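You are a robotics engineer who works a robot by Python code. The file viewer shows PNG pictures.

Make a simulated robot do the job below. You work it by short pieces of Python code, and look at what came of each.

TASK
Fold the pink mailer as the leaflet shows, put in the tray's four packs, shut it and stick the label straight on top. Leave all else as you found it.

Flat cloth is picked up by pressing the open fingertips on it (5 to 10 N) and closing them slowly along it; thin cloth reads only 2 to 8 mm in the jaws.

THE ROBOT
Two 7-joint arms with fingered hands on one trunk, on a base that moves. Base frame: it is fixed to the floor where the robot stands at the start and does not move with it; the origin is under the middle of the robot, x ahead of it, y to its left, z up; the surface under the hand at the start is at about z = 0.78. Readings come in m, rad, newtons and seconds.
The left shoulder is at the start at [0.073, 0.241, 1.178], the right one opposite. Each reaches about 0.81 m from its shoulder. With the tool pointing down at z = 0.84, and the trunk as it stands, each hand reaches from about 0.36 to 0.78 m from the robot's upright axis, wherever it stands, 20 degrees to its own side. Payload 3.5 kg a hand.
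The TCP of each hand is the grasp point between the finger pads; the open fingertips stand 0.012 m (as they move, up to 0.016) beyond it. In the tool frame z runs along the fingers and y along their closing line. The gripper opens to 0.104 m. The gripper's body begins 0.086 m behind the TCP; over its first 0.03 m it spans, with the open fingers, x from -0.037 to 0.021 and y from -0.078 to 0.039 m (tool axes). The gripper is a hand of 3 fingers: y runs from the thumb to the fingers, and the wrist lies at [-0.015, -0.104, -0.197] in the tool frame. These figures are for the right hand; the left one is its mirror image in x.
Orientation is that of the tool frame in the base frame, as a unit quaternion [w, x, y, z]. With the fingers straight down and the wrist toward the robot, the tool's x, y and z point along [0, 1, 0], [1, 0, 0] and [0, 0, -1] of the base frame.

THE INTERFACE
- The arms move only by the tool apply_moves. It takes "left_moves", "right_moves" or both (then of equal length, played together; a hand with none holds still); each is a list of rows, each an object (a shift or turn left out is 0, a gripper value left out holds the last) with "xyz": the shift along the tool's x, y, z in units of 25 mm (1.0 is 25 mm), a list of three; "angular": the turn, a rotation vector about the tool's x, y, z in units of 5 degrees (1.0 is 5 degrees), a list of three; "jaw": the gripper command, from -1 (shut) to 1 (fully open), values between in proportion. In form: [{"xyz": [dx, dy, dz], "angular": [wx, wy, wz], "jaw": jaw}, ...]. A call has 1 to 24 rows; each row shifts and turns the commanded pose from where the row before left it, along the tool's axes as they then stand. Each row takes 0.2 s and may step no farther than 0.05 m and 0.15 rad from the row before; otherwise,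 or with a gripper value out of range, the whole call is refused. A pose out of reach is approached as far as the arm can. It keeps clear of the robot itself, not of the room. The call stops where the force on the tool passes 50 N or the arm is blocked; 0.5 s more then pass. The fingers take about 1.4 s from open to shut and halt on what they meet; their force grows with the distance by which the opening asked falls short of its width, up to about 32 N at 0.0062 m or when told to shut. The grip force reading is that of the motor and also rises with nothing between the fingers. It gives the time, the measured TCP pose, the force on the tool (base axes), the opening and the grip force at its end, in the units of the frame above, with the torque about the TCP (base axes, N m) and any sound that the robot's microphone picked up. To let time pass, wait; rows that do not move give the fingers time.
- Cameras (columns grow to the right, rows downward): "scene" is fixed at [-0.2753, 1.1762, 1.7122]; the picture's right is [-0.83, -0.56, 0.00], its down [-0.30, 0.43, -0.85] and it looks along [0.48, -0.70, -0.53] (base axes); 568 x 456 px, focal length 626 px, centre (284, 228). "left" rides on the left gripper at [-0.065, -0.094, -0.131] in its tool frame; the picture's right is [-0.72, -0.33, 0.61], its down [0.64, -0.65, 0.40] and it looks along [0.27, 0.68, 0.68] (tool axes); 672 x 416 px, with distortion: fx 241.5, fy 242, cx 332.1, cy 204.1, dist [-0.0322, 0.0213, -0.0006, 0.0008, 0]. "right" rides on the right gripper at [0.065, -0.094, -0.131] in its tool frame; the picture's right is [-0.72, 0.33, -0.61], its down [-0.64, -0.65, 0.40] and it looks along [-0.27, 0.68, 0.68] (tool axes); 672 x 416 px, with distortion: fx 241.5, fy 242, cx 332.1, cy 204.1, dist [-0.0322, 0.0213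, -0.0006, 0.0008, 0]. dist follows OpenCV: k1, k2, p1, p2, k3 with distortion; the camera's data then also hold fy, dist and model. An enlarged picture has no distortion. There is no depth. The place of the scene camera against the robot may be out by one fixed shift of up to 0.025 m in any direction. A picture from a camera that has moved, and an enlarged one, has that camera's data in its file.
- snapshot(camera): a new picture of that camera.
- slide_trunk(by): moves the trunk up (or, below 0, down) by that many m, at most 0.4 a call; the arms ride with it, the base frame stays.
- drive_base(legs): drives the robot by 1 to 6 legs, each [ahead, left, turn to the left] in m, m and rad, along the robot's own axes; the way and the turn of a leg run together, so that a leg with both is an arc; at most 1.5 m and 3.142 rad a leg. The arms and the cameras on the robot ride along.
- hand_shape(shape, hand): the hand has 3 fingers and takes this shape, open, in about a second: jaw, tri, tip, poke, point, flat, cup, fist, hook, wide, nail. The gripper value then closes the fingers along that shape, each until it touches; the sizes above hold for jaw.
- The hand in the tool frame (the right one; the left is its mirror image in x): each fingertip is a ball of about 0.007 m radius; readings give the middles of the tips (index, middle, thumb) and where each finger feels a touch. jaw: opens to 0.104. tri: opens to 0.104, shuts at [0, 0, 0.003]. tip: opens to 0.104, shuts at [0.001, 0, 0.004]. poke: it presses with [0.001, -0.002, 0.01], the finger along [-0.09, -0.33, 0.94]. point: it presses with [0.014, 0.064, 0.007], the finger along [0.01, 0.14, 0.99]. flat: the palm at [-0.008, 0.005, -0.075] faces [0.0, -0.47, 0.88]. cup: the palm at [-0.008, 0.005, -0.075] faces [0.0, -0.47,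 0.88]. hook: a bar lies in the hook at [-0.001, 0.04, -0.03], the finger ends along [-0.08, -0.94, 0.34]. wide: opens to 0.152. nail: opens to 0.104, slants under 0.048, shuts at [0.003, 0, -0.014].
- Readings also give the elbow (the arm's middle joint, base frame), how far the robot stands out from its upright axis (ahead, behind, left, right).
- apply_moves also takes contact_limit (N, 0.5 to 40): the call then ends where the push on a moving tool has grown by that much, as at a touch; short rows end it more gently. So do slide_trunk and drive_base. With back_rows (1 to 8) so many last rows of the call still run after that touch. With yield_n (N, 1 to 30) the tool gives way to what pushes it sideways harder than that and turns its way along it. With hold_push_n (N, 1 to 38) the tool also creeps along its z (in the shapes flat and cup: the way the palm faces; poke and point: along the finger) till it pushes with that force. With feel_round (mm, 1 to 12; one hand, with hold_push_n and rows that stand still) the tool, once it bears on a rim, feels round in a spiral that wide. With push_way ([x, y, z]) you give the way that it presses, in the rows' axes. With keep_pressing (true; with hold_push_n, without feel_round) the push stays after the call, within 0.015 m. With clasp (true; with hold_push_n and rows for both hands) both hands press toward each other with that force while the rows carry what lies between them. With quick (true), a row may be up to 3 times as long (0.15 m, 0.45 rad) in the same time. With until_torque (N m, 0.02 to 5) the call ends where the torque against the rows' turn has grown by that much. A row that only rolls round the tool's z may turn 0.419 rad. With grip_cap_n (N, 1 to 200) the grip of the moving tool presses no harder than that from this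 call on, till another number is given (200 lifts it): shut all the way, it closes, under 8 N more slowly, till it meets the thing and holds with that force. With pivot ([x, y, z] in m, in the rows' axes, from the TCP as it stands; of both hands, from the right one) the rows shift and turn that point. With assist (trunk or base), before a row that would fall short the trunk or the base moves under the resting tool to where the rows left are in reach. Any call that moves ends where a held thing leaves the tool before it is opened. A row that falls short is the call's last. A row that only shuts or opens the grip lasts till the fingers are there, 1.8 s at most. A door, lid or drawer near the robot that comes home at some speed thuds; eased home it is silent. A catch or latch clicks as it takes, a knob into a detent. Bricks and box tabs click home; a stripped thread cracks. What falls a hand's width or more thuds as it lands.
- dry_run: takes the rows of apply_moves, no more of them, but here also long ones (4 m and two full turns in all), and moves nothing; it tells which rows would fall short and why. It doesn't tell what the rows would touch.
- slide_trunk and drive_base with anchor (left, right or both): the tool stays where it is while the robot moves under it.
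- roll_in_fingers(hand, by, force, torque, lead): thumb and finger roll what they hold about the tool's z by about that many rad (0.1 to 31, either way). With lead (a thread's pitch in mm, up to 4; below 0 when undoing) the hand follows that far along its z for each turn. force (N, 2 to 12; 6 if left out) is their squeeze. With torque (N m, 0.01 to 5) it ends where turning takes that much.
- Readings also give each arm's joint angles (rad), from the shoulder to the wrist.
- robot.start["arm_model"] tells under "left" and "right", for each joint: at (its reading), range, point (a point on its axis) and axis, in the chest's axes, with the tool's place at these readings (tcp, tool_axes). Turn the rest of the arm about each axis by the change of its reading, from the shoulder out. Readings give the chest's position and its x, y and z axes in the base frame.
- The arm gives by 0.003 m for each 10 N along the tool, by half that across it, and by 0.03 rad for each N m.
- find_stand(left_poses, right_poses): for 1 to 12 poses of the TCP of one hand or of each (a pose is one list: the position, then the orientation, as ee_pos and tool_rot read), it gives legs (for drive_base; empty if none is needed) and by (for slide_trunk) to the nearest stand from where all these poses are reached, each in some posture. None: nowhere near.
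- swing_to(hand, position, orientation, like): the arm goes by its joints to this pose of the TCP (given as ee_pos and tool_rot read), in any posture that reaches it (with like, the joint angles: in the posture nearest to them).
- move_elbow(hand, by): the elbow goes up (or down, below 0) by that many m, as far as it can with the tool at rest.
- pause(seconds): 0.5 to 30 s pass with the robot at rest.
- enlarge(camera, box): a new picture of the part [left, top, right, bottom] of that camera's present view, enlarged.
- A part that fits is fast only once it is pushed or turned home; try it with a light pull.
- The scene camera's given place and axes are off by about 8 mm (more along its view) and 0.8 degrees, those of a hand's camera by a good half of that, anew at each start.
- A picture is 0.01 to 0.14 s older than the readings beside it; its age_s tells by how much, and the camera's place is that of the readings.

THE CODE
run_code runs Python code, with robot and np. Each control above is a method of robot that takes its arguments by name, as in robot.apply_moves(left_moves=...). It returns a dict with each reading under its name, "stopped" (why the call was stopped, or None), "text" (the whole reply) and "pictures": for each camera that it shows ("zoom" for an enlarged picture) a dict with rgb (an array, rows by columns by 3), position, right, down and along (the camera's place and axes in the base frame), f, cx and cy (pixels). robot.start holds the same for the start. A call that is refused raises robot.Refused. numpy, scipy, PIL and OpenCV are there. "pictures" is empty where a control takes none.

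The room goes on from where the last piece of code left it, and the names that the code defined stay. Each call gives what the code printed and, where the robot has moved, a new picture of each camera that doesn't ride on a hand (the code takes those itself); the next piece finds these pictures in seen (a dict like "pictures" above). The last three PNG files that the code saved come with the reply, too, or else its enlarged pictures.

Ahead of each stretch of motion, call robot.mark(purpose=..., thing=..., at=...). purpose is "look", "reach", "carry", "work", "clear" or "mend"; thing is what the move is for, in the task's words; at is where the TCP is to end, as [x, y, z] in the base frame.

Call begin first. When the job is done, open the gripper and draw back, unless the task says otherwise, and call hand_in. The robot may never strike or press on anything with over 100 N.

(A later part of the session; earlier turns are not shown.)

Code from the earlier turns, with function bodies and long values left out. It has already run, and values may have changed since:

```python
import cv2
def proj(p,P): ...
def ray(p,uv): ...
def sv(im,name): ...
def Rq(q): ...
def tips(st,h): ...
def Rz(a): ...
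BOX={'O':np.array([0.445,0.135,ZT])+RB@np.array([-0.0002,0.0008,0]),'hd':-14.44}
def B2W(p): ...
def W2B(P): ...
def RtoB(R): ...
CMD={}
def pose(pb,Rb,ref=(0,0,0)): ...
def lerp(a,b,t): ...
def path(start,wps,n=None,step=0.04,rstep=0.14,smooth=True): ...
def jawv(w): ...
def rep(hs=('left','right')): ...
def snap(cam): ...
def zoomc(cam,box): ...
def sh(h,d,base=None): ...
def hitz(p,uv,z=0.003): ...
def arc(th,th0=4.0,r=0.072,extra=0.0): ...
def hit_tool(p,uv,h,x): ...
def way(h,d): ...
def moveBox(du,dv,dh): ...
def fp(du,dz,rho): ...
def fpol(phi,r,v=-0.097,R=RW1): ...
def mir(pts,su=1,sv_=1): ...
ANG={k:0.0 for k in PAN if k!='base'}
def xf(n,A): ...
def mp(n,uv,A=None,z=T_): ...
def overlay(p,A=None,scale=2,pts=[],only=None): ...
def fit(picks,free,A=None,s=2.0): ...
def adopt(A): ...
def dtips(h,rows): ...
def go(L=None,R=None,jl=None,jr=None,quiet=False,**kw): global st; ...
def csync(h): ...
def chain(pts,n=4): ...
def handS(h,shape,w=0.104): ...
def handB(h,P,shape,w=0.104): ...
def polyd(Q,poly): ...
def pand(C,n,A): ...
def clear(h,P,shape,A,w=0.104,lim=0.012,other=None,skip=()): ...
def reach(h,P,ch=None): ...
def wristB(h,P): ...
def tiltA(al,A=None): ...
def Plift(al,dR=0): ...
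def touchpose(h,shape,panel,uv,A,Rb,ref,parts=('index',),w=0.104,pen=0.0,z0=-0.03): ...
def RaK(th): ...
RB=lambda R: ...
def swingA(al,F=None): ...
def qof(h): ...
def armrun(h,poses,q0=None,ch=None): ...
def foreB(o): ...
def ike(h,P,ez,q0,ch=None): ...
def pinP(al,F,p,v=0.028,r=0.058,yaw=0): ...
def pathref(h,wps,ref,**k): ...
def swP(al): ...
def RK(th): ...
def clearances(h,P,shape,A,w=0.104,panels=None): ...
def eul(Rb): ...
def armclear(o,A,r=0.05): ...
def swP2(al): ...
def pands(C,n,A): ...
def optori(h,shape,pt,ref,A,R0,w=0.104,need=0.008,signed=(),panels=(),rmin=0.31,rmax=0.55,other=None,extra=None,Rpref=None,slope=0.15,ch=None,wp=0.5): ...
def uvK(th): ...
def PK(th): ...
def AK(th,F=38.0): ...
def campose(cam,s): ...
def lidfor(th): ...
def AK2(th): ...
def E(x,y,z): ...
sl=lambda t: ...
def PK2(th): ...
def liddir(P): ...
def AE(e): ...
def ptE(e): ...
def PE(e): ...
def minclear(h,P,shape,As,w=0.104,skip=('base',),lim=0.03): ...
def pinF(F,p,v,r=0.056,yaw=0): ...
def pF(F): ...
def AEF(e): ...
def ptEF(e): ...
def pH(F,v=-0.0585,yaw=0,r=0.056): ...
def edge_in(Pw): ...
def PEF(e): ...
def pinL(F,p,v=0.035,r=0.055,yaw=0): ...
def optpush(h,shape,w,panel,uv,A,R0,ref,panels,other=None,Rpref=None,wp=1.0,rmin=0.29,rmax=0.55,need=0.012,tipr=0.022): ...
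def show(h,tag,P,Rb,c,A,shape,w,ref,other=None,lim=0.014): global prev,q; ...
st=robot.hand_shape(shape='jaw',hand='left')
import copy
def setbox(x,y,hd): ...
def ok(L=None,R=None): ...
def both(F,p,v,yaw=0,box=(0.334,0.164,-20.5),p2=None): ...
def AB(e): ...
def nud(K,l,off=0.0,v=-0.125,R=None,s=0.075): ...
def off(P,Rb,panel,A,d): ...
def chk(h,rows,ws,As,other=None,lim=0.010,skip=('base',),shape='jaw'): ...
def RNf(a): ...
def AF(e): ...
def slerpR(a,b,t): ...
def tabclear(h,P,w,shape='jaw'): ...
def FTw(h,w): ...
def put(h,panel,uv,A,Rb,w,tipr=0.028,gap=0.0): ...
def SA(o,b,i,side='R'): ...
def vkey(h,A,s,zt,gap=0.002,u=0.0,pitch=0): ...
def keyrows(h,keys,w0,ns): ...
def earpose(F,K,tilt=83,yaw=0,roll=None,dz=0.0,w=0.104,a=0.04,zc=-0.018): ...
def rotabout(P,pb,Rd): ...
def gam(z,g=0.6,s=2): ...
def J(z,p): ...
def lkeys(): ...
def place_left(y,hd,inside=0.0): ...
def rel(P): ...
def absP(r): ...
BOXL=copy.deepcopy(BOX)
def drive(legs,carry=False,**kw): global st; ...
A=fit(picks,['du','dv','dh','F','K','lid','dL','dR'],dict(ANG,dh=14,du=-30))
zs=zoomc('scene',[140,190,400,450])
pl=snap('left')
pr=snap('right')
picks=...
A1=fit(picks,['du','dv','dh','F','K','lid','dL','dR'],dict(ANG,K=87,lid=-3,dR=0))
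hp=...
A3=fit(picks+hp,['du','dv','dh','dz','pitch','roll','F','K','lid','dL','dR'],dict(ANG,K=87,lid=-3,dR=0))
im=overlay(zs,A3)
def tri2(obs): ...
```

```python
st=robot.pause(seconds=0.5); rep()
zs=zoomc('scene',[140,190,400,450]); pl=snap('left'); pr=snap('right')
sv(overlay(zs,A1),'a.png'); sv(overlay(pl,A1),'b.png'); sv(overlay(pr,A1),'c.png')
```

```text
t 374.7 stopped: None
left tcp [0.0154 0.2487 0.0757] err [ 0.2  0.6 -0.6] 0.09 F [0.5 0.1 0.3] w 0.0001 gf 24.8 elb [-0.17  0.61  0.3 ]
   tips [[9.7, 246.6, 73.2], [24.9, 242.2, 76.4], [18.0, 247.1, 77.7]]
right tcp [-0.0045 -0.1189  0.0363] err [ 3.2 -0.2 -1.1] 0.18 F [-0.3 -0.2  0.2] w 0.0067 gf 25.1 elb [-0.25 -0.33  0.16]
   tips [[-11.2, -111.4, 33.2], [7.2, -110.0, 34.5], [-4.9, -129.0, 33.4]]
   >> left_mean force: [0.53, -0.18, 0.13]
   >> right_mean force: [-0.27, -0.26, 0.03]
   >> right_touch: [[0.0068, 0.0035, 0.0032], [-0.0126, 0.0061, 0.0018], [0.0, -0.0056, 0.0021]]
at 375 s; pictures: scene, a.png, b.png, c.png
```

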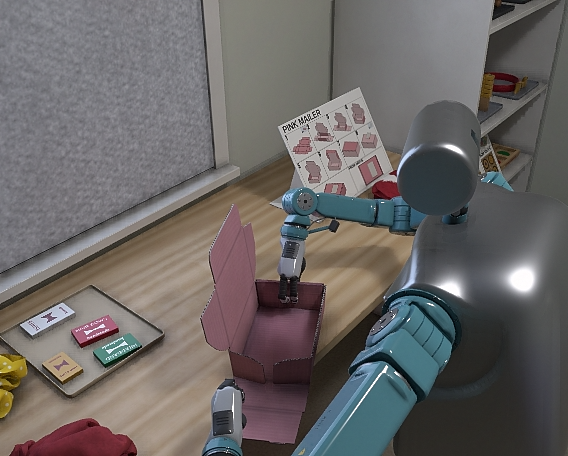

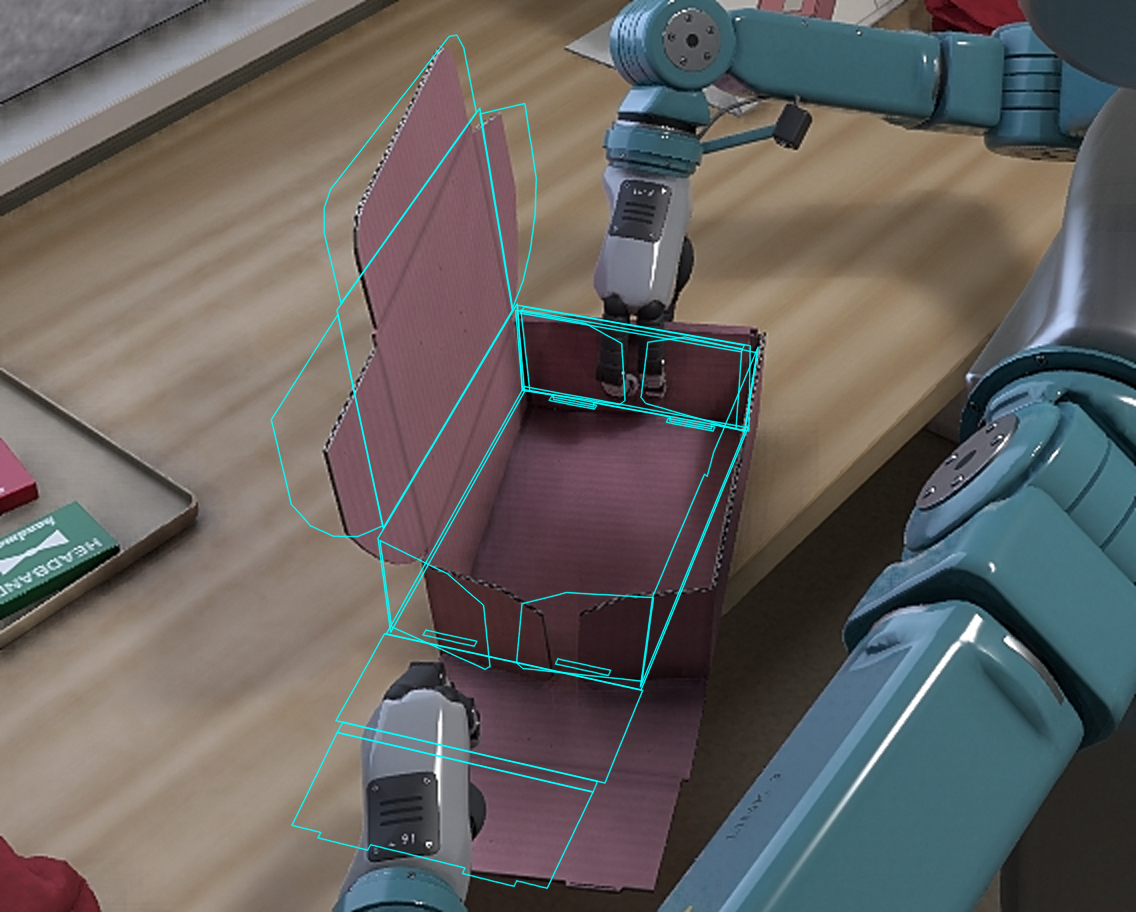

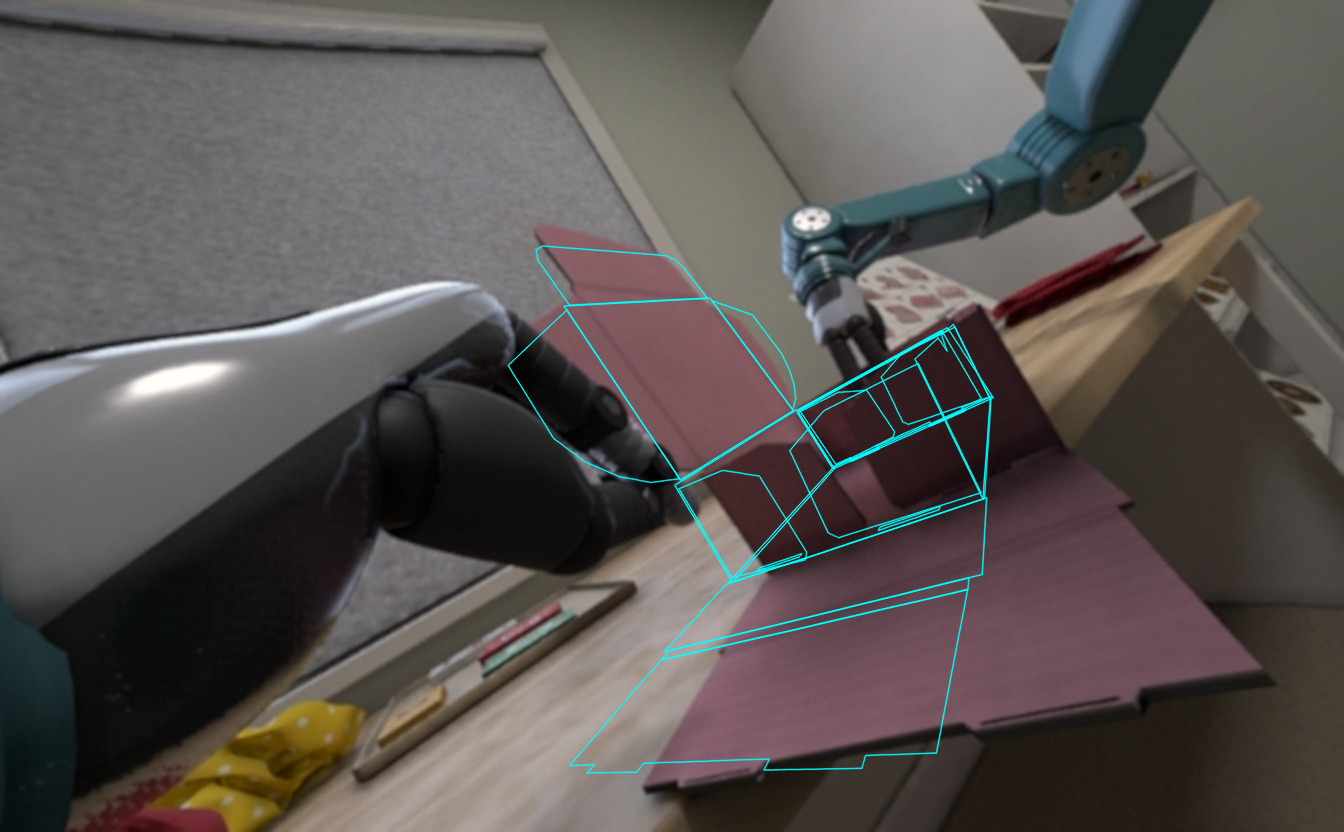

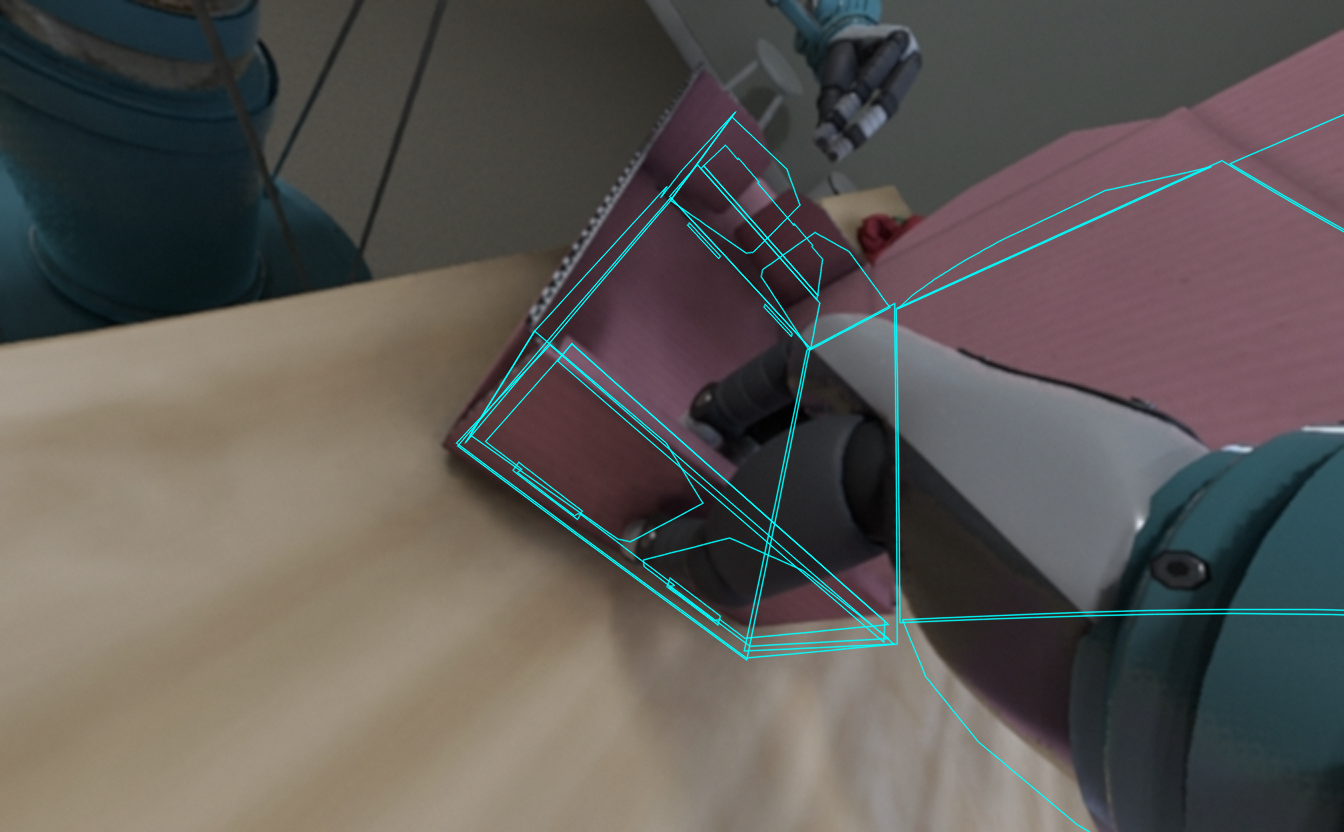

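```python
A=fit([(zs,'F',(-0.1522,0.121),(716,588)),(zs,'K',(0.153,0.121),(424,560)),(zs,'dL',(0.277,0.176),(324,452)),(zs,'F',(-0.1522,-0.121),(763,335)),(zs,'iL',(-0.073,0.2737),(655,889)),(pl,'iL',(0.073,0.2737),(645,787)),(pl,'iL',(-0.073,0.2737),(1262,672)),(pl,'oL',(-0.0805,0.197),(1130,503)),(pr,'oR',(-0.0805,-0.1245,0),(444,445)),(pr,'oR',(0.0805,-0.1245,0),(745,626)),(pr,'F',(-0.1522,0.121),(703,68))],['du','dv','dh','dz','pitch','roll','F','K'],dict(ANG,K=87,F=85,lid=-3,dR=0,dL=-16,dh=4))
dh=10.5-(BOX['hd']+A['dh']); print(dh)
c=CMD['right']; piv=W2B(c[0])
ts=[0.0,0.08,0.22,0.40,0.58,0.75,0.88,0.96,1.0]
rows=[sh('right',(0,0,-0.0035),rotabout(c,piv,Rz(dh*t))) for t in ts]
robot.mark(purpose='mend',thing='mailer',at=rows[-1][0].tolist())
go(R=rows); BOX.update(copy.deepcopy(BOXL)); ANG.update(K=87,F=85,lid=-3,dR=2,dL=-16)
zs=zoomc('scene',[140,190,400,450]); pl=snap('left'); pr=snap('right')
sv(overlay(zs),'a.png'); sv(overlay(pl),'b.png'); sv(overlay(pr),'c.png')
```

```text
{'du': np.float64(-6.9), 'dv': np.float64(2.2), 'dh': np.float64(3.5), 'dz': np.float64(3.4), 'pitch': np.float64(2.1), 'roll': np.float64(0.1), 'F': np.float64(84.0), 'K': np.float64(87.8)} res mm [-2.   0.6  0.   2.2 -0.   0.1 -0.3 -0.6 -1.5  1.6 -0.7 -0.4  0.3 -0.1  0.  -0.4 -2.   1.3  0.1  1.  -0.3 -5.6]
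-13.645268334500987
t 376.7 stopped: None
right tcp [-0.004  -0.1177  0.0331] err [ 3.7  1.  -0.8] 0.25 F [0.6 0.6 0. ] w 0.0061 gf 24.9 elb [-0.26 -0.34  0.16]
   tips [[-11.0, -108.7, 30.2], [9.1, -113.3, 31.2], [-7.3, -128.9, 30.4]]
   >> right_touch: [[0.0094, 0.0016, 0.0029], [-0.0108, 0.0047, 0.002], [0.0011, -0.0056, 0.0033]]
   >> right joints allow a turn about the tool's z of: [1.745, -2.618]
at 377 s; pictures: scene, a.png, b.png, c.png
```

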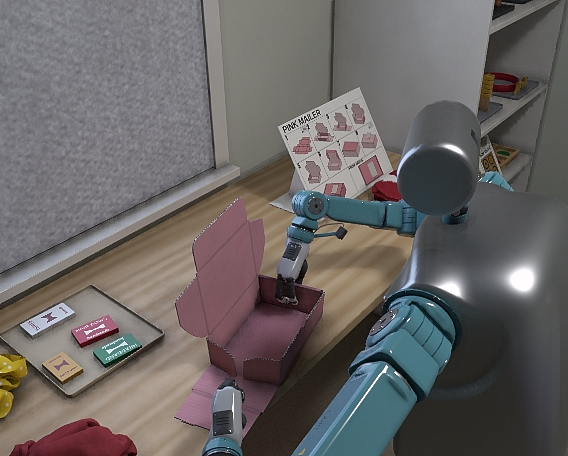

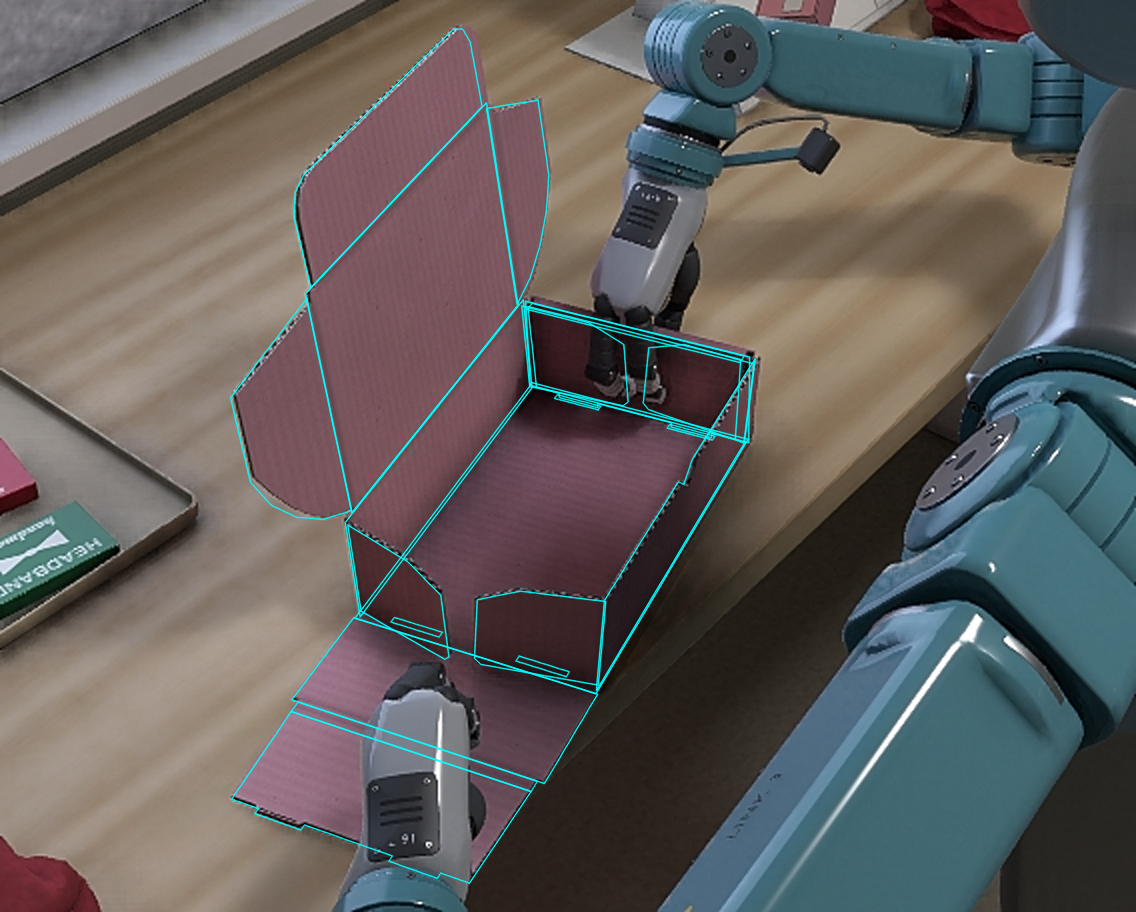

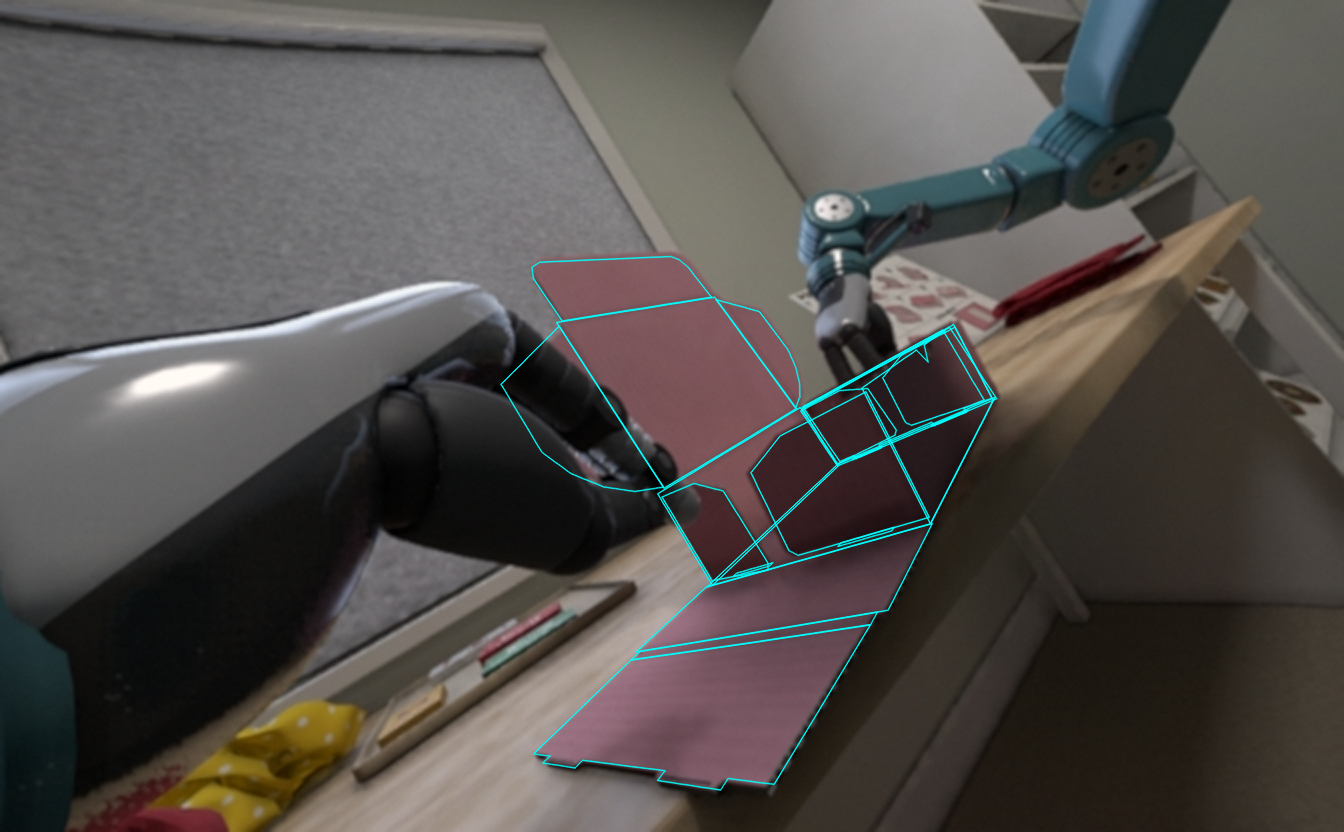

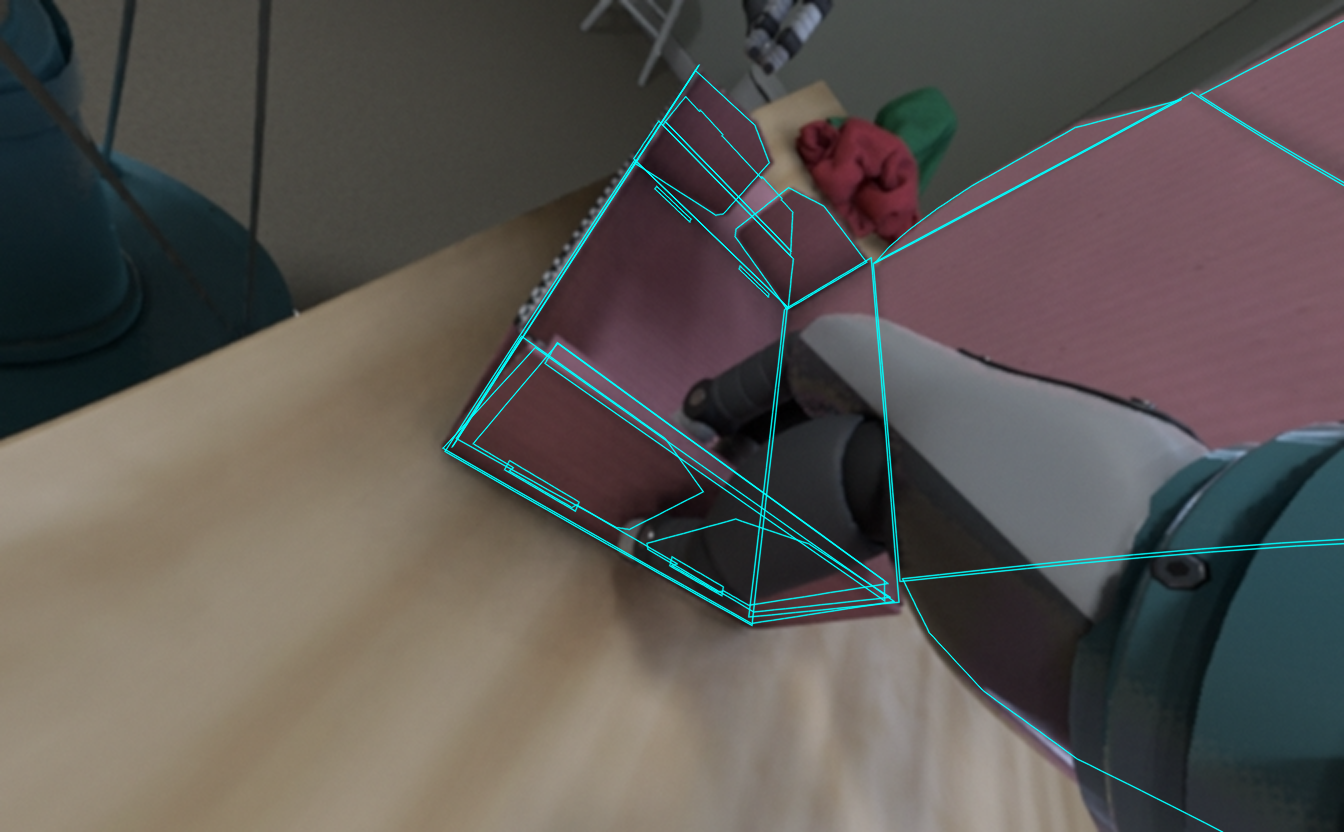

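```python
moveBox(-0.001,0,0); K=lkeys(); print('overhang',edge_in(B2W((-0.073,0.2737,0))))
RR=E(6,0,85); c=CMD['right']
Pf=pose((-0.018,-0.032,0.0028+0.0125),RR)
rowsR=[c,sh('right',(0,0,0.022)),sh('right',(0,0,0.044)),sh('right',(0,0.004,0.064))]
rowsR+=path(rowsR[-1],[pose((-0.012,-0.075,0.098),slerpR(RB(c[1]),RR,0.5)),pose((-0.016,-0.042,0.07),RR),Pf],n=6)
wR=[0.03]*4+[0.028,0.018,0.006,0,0,0]
rowsL=path(CMD['left'],[pose((-0.057,0.275,0.058),E(-56,-15,-65)),pose((-0.076,0.317,0.03),E(-58,-15,-61)),K[0][0]],n=10)
wL=list(np.clip(np.linspace(-0.01,0.14,10),0,0.104))
chk('right',rowsR,[0.03]*2+wR[:-2],[ANG],lim=0.012)
for P,w in zip(rowsL,wL): print(np.round(W2B(P[0]),3),round(w,3),tabclear('left',P,w),[x for x in clear('left',P,'jaw',ANG,w=w,lim=0.016) if x[2]!='table'][:2])
OR=handB('right',Pf,'jaw',0)
for P,w,A in K: print([round(A[k]) for k in('oL','bL','iL')],round(w,3),tabclear('left',P,w),[x for x in clear('left',P,'jaw',A,w=w,lim=0.02,other=OR) if x[2] not in('table','iL','oL','bL','eFL','eKL')][:3],[x for x in clear('right',Pf,'jaw',A,w=0,lim=0.03) if x[2]=='iL'][:1])
print(ok(L=rowsL+[P for P,w,A in K[1:]],R=rowsR))
```

```text
overhang -0.032445441317828706
0 [-0.009 -0.121  0.034] [-0. -0. 82.] 0.03 0.401 [(6, 'middle', 'iR'), (8, 'index', 'iR'), (11, 'thumb', 'oR'), (12, 'middle', 'eKR')]
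1 [-0.009 -0.121  0.056] [-0. -0. 82.] 0.03 0.396 [(5, 'middle', 'iR'), (8, 'index', 'iR'), (12, 'middle', 'eKR'), (12, 'thumb', 'oR')]
2 [-0.009 -0.121  0.078] [-0. -0. 82.] 0.03 0.392 [(5, 'middle', 'iR'), (6, 'middle', 'bR'), (7, 'index', 'iR'), (8, 'index', 'bR')]
3 [-0.009 -0.117  0.098] [-0. -0. 82.] 0.03 0.39 []
4 [-0.011 -0.094  0.098] [ 2. -0. 83.] 0.03 0.39 [(11, 'thumb', 'bR')]
5 [-0.012 -0.071  0.095] [ 3. -0. 83.] 0.03 0.391 []
6 [-0.015 -0.054  0.08 ] [ 5. -0. 84.] 0.028 0.394 []
7 [-0.016 -0.04   0.062] [ 6.  0. 85.] 0.018 0.398 []
8 [-0.017 -0.036  0.039] [ 6.  0. 85.] 0.006 0.403 []
9 [-0.018 -0.032  0.015] [ 6.  0. 85.] 0 0.409 [(4, 'thumb', 'table'), (5, 'index', 'table'), (5, 'middle', 'table')]
[-0.054  0.259  0.067] 0.0 (53, 'thumb') []
[-0.057  0.275  0.058] 0.007 (44, 'thumb') []
[-0.064  0.29   0.048] 0.023 (40, 'thumb') []
[-0.07   0.304  0.039] 0.04 (46, 'thumb') []
[-0.076  0.317  0.028] 0.057 (47, 'middle') []
[-0.081  0.317  0.01 ] 0.073 (36, 'middle') []
[-0.085  0.317 -0.008] 0.09 (25, 'middle') []
[-0.089  0.317 -0.026] 0.104 (15, 'middle') []
[-0.093  0.317 -0.044] 0.104 (12, 'middle') [(13, 'index', 'iL')]
[-0.097  0.317 -0.062] 0.104 (15, 'middle') []
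[0, 0, 0] 0.104 (15, 'middle') [] []
[0, 0, 0] 0.104 (6, 'middle') [] []
[8, 4, 3] 0.104 (6, 'middle') [] []
[25, 8, 7] 0.104 (49, 'middle') [] []
[48, 9, 8] 0.104 (38, 'thumb') [] []
[70, 9, 8] 0.104 (31, 'thumb') [] []
[90, 13, 12] 0.104 (38, 'thumb') [] []
[91, 33, 22] 0.095 (40, 'thumb') [] []
[91, 58, 31] 0.072 (34, 'thumb') [] []
[91, 72, 47] 0.055 (29, 'thumb') [] []
[91, 75, 74] 0.035 (26, 'thumb') [] []
[91, 78, 88] 0.022 (24, 'middle') [] []
[91, 82, 97] 0.011 (24, 'middle') [] []
every row is in reach
at 377 s; pictures: scene
```

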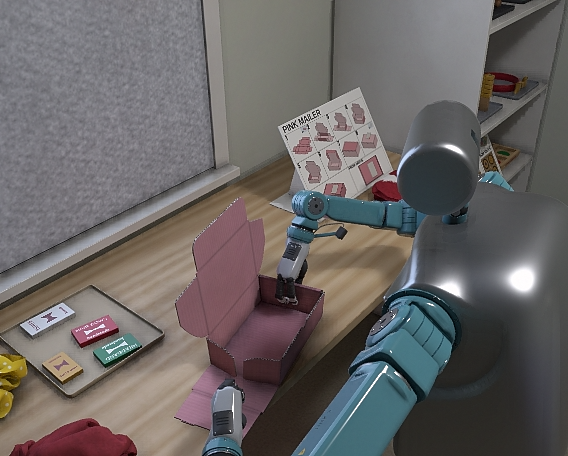

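```python
robot.mark(purpose='clear',thing='right side wall of the mailer',at=rowsR[3][0].tolist())
go(R=[sh('right',(0,0.001,0))],jr=jawv(0.036),quiet=True); print(st['right_gripper_width']); assert st['right_gripper_width']>0.028
rowsR2=[sh('right',(0,0,0.022)),sh('right',(0,0,0.044)),sh('right',(0,0.004,0.066))]
rowsR2+=path(rowsR2[-1],[pose((-0.012,-0.072,0.100),slerpR(RB(c[1]),RR,0.5)),pose((-0.016,-0.042,0.07),RR),Pf],n=7)
wR=[0.036,0.036,0.036,0.03,0.02,0.01,0,0,0,0]
robot.mark(purpose='reach',thing='left side wall of the mailer',at=rowsL[-1][0].tolist())
go(L=rowsL,R=rowsR2,jl=[jawv(w) for w in wL],jr=[jawv(w) for w in wR],grip_cap_n=12)
zs=zoomc('scene',[140,190,400,450]); pl=snap('left'); pr=snap('right')
sv(overlay(zs),'a.png'); sv(overlay(pl),'b.png'); sv(overlay(pr),'c.png')
```

```text
0.01
Traceback (most recent call last):
  File "code210", line 3, in <module>
    go(R=[sh('right',(0,0.001,0))],jr=jawv(0.036),quiet=True); print(st['right_gripper_width']); assert st['right_gripper_width']>0.028
                                                                                                        ^^^^^^^^^^^^^^^^^^^^^^^^^^^^^^^
AssertionError
at 378 s; pictures: scene
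```

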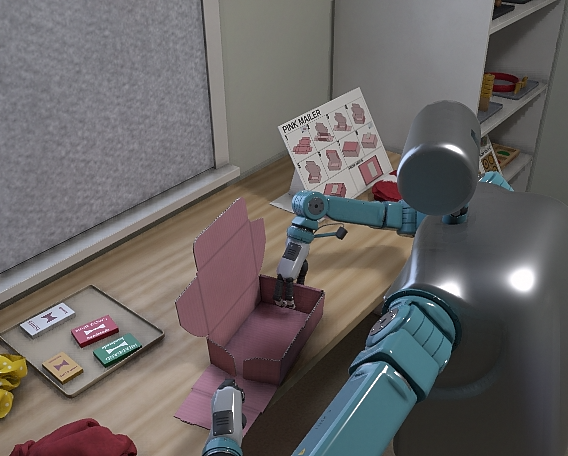

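```python
go(R=[CMD['right']],jr=jawv(0.036))
pr=snap('right'); zs=zoomc('scene',[140,190,400,450]); sv(overlay(pr),'c.png'); sv(overlay(zs),'a.png')
```

```text
t 378.2 stopped: None
right tcp [-0.0067 -0.1188  0.034 ] err [2.3 1.7 0.1] 0.25 F [-0.9 -0.3  0. ] w 0.0352 gf 0.0 elb [-0.22 -0.38  0.16]
   tips [[-8.2, -93.0, 29.7], [7.6, -96.0, 30.1], [-10.4, -144.3, 31.8]]
   >> left_mean force: [-0.32, 0.19, -0.13]
   >> right_mean force: [0.34, 0.06, 0.47]
   >> right joints allow a turn about the tool's z of: [1.745, -2.618]
at 378 s; pictures: scene, c.png, a.png
```

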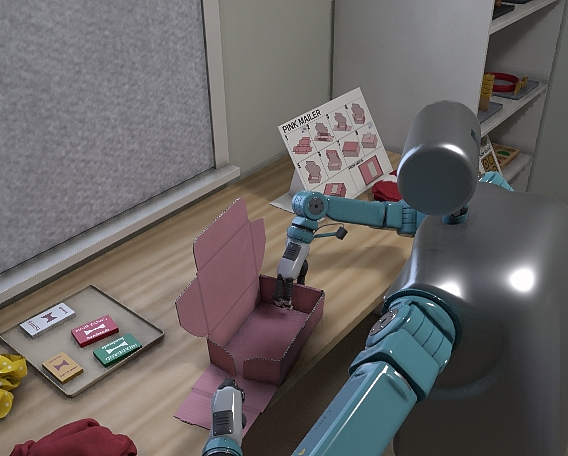

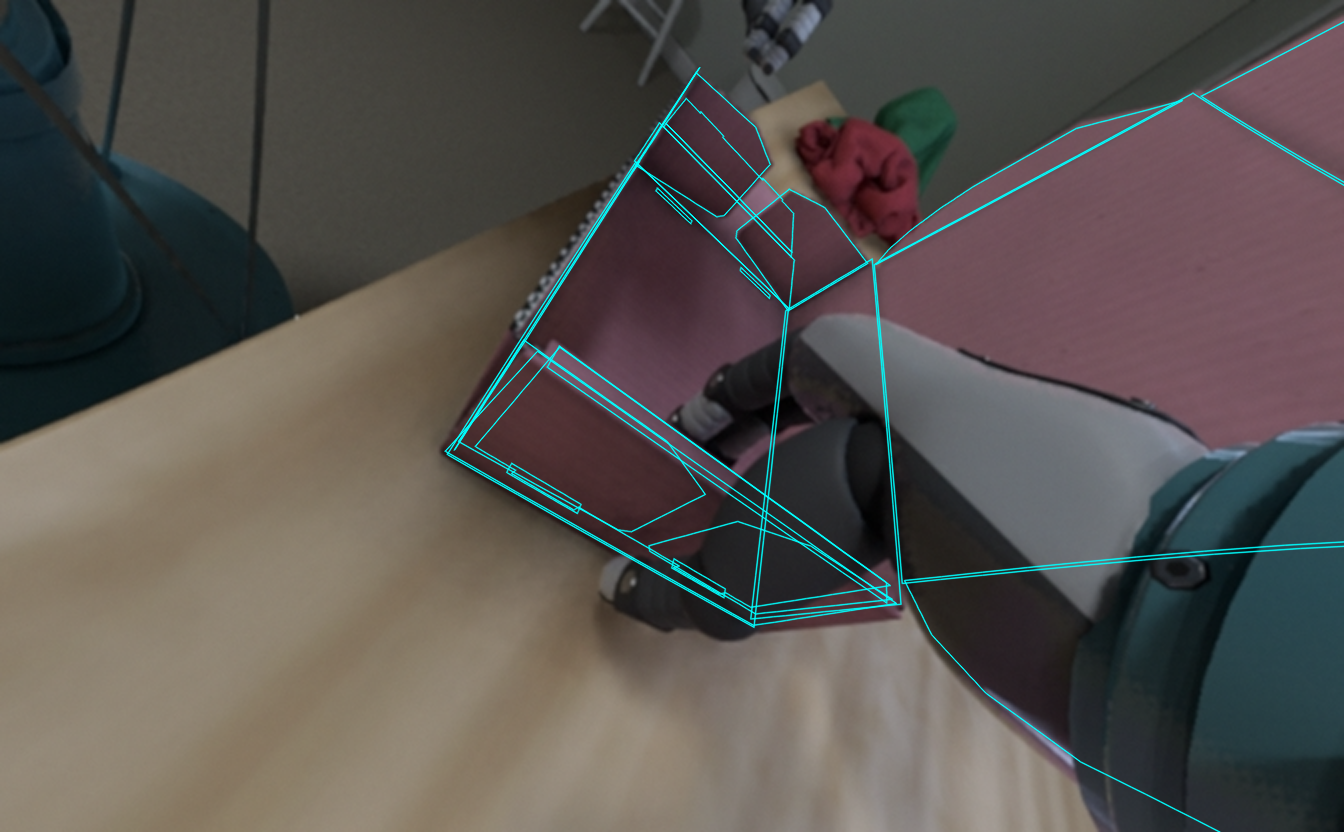

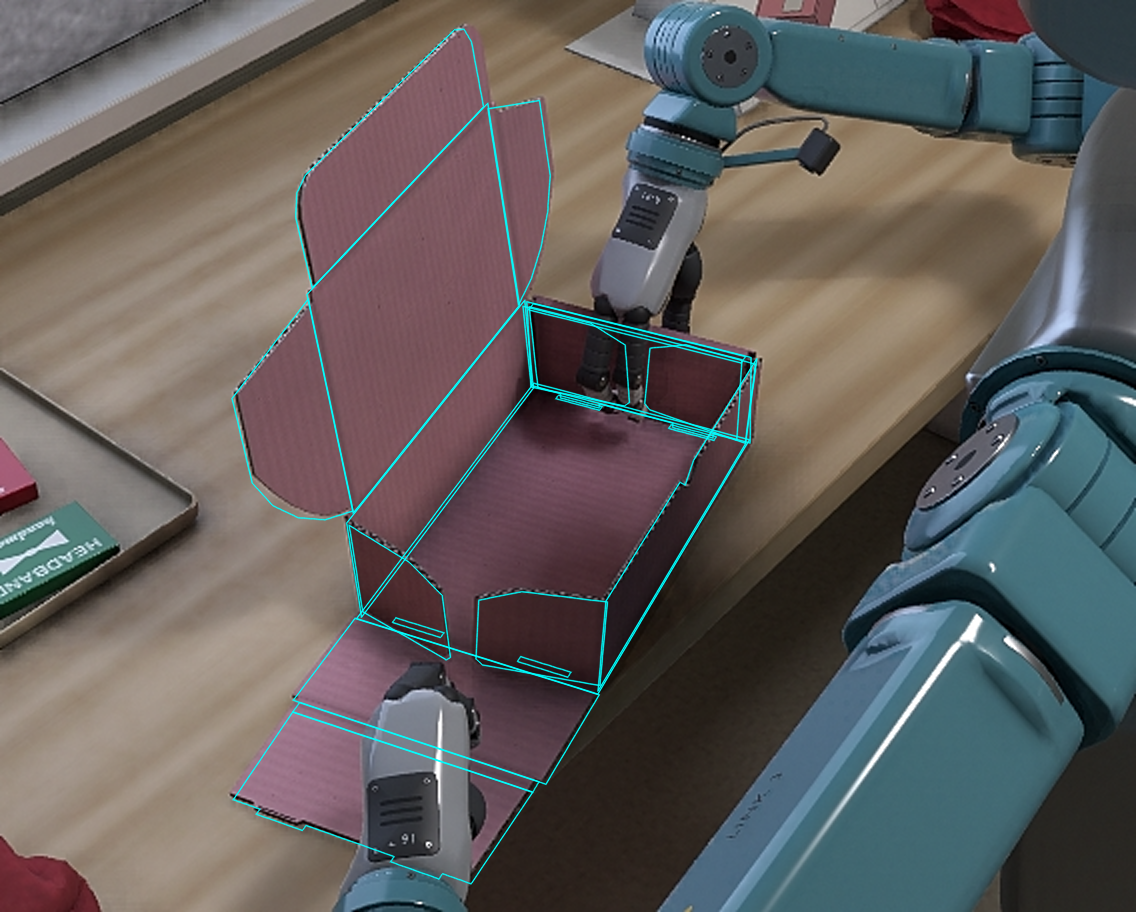

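```python
rowsR2=[sh('right',(0,0,0.022)),sh('right',(0,0,0.044)),sh('right',(0,0.004,0.066))]
rowsR2+=path(rowsR2[-1],[pose((-0.012,-0.072,0.100),slerpR(RB(c[1]),RR,0.5)),pose((-0.016,-0.042,0.07),RR),Pf],n=7)
wR=[0.036,0.036,0.036,0.03,0.02,0.01,0,0,0,0]
robot.mark(purpose='reach',thing='left side wall of the mailer',at=rowsL[-1][0].tolist())
go(L=rowsL,R=rowsR2,jl=[jawv(w) for w in wL],jr=[jawv(w) for w in wR],grip_cap_n=12)
robot.mark(purpose='work',thing='floor of the mailer',at=CMD['right'][0].tolist())
go(R=[CMD['right']]*4,hold_push_n=20,keep_pressing=True,push_way=way('right',(0,0,-1)))
zs=zoomc('scene',[140,190,400,450]); pl=snap('left'); pr=snap('right')
sv(overlay(zs),'a.png'); sv(overlay(pl),'b.png'); sv(overlay(pr),'c.png')
```

```text
t 380.7 stopped: None
left tcp [-0.0971  0.3159 -0.0622] err [-0.4 -0.7  0.3] 0.22 F [ 0.1  0.4 -0.4] w 0.1021 gf 0.1 elb [-0.28  0.54  0.2 ]
   tips [[-70.7, 295.4, -17.6], [-55.3, 302.7, -22.5], [-129.2, 329.8, -109.0]]
right tcp [-0.016  -0.0301  0.0161] err [2.  1.9 0.8] 0.37 F [-0.8 -2.5  5.1] w 0.0002 gf 12.0 elb [-0.21 -0.34  0.13]
   tips [[-21.9, -25.0, 13.1], [-5.0, -27.0, 12.8], [-17.5, -36.3, 12.1]]
   >> right_touch: [-, -, [0.0041, -0.0085, 0.0096]]
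   >> left joints allow a turn about the tool's z of: [3.84, -1.92]
   >> right joints allow a turn about the tool's z of: [2.094, -2.618]
t 382.3 stopped: None
right tcp [-0.0157 -0.0313  0.0148] err [ 2.3  0.7 -0.5] 0.39 F [-1.8 -5.5 18.8] w 0.0002 gf 12.4 elb [-0.21 -0.33  0.13]
   tips [[-21.1, -26.8, 10.3], [-4.3, -31.0, 12.1], [-15.7, -34.8, 13.1]]
   >> left_mean force: [-0.27, -0.16, 0.11]
   >> right_mean force: [-1.32, -5.35, 17.76]
   >> right_still pressing with: 20
   >> right_touch: [-, -, [0.0035, -0.0055, 0.0094]]
   >> right joints allow a turn about the tool's z of: [2.094, -2.618]
at 382 s; pictures: scene, a.png, b.png, c.png
```

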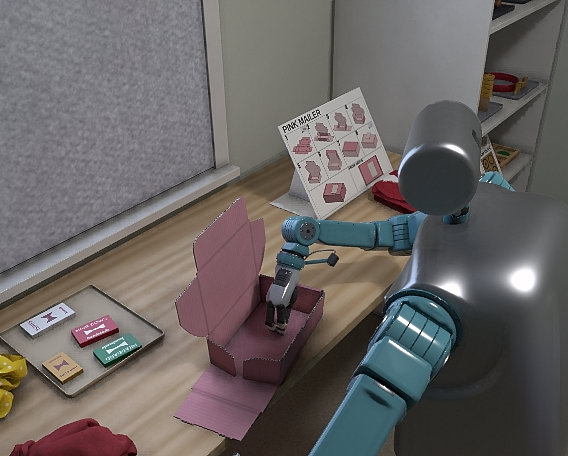

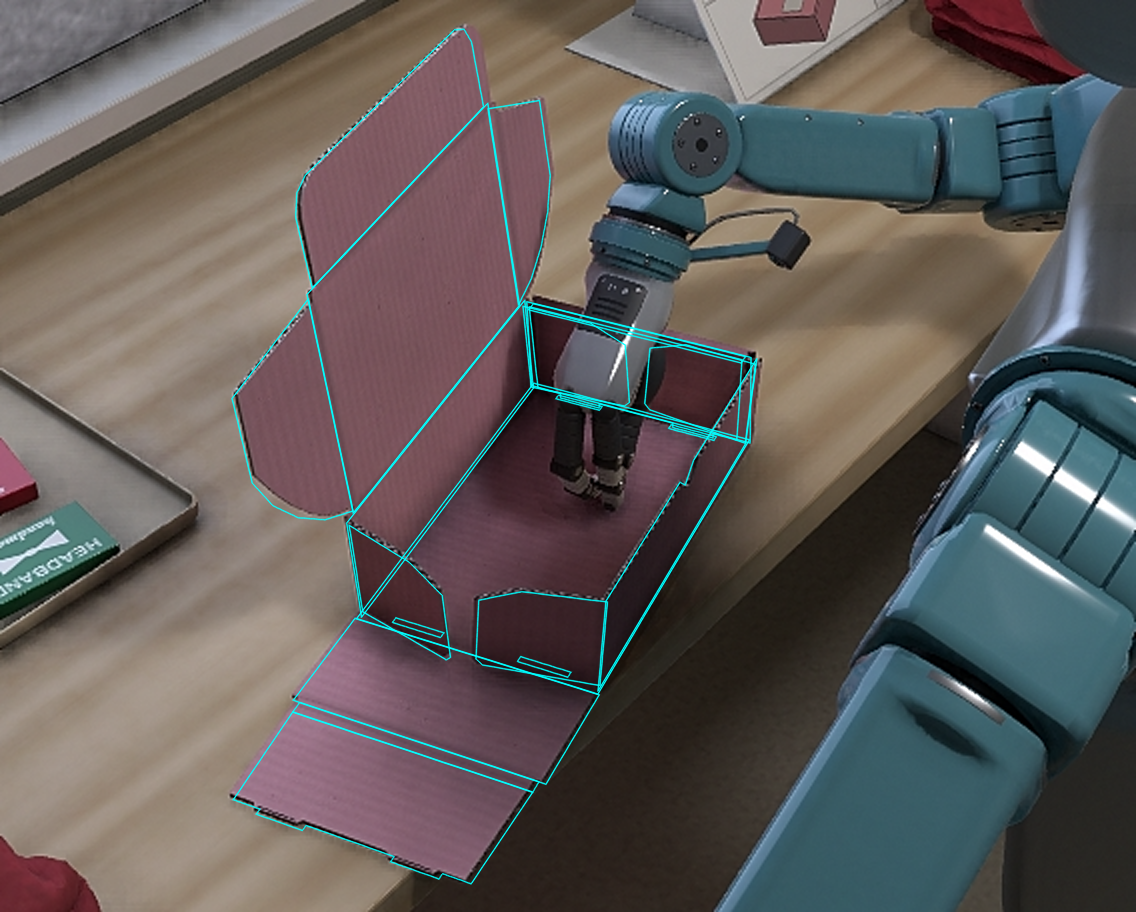

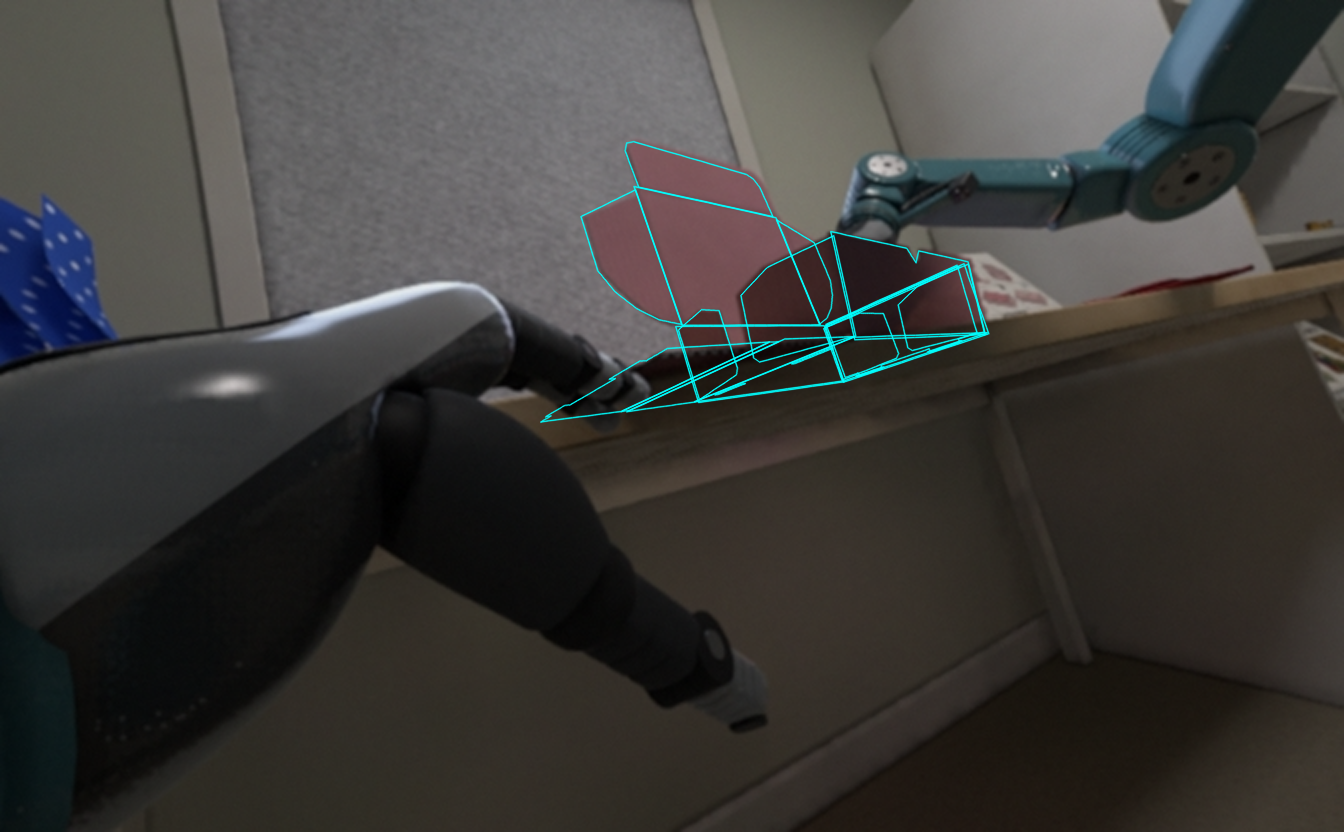

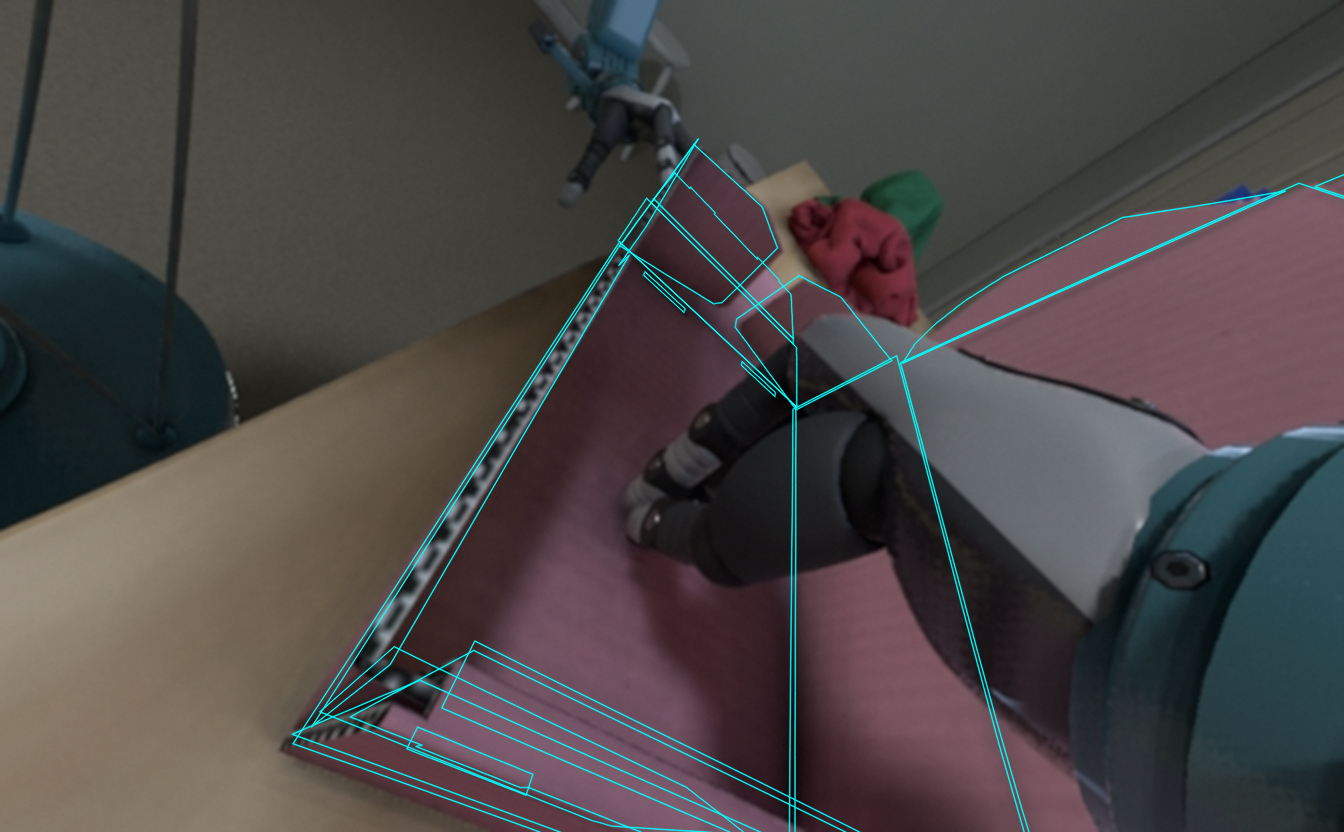

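```python
FL=FTw('left',0.104)
Am=SA(40,9,8,'L'); Pm=put('left','iL',(-0.049,0.256),Am,E(-58,-9,-67),0.104)
k1=sh('left',(0,0,0.002),K[1][0])
rows=pathref('left',[k1,K[2][0],lerp(K[2][0],K[3][0],0.4)],FL,step=0.018)
robot.mark(purpose='work',thing='left side wall of the mailer',at=K[6][0][0].tolist())
go(L=rows,quiet=True); print(np.round(RtoB(np.array(st['left_ft_force'])),1),st.get('left_touch'))
rows=pathref('left',[K[3][0],Pm],FL,step=0.012)
go(L=rows,contact_limit=7)
ANG.update(oL=40,bL=9,iL=8)
zs=zoomc('scene',[140,190,400,450]); pl=snap('left'); pr=snap('right')
sv(overlay(zs),'a.png'); sv(overlay(pl),'b.png'); sv(overlay(pr),'c.png')
```

```text
[ 0.4  1.  -0.5] [[-0.0117, 0.0636, -0.0001], [0.0071, 0.073, -0.0148], None]
t 388.2 stopped: None
left tcp [-0.075   0.2503  0.0463] err [-0.1  0.2  0.5] 0.37 F [ 0.1  1.5 -2.1] w 0.1041 gf 0.0 elb [-0.28  0.56  0.28]
   tips [[-56.8, 220.3, 94.8], [-41.4, 225.4, 89.5], [-98.4, 275.6, -3.3]]
   >> left_touch: [[-0.0103, 0.0656, 0.007], -, -]
   >> right_still pressing with: 20
   >> right_touch: [-, -, [0.0029, -0.003, 0.0085]]
   >> left joints allow a turn about the tool's z of: [4.014, -1.396]
at 388 s; pictures: scene, a.png, b.png, c.png
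```

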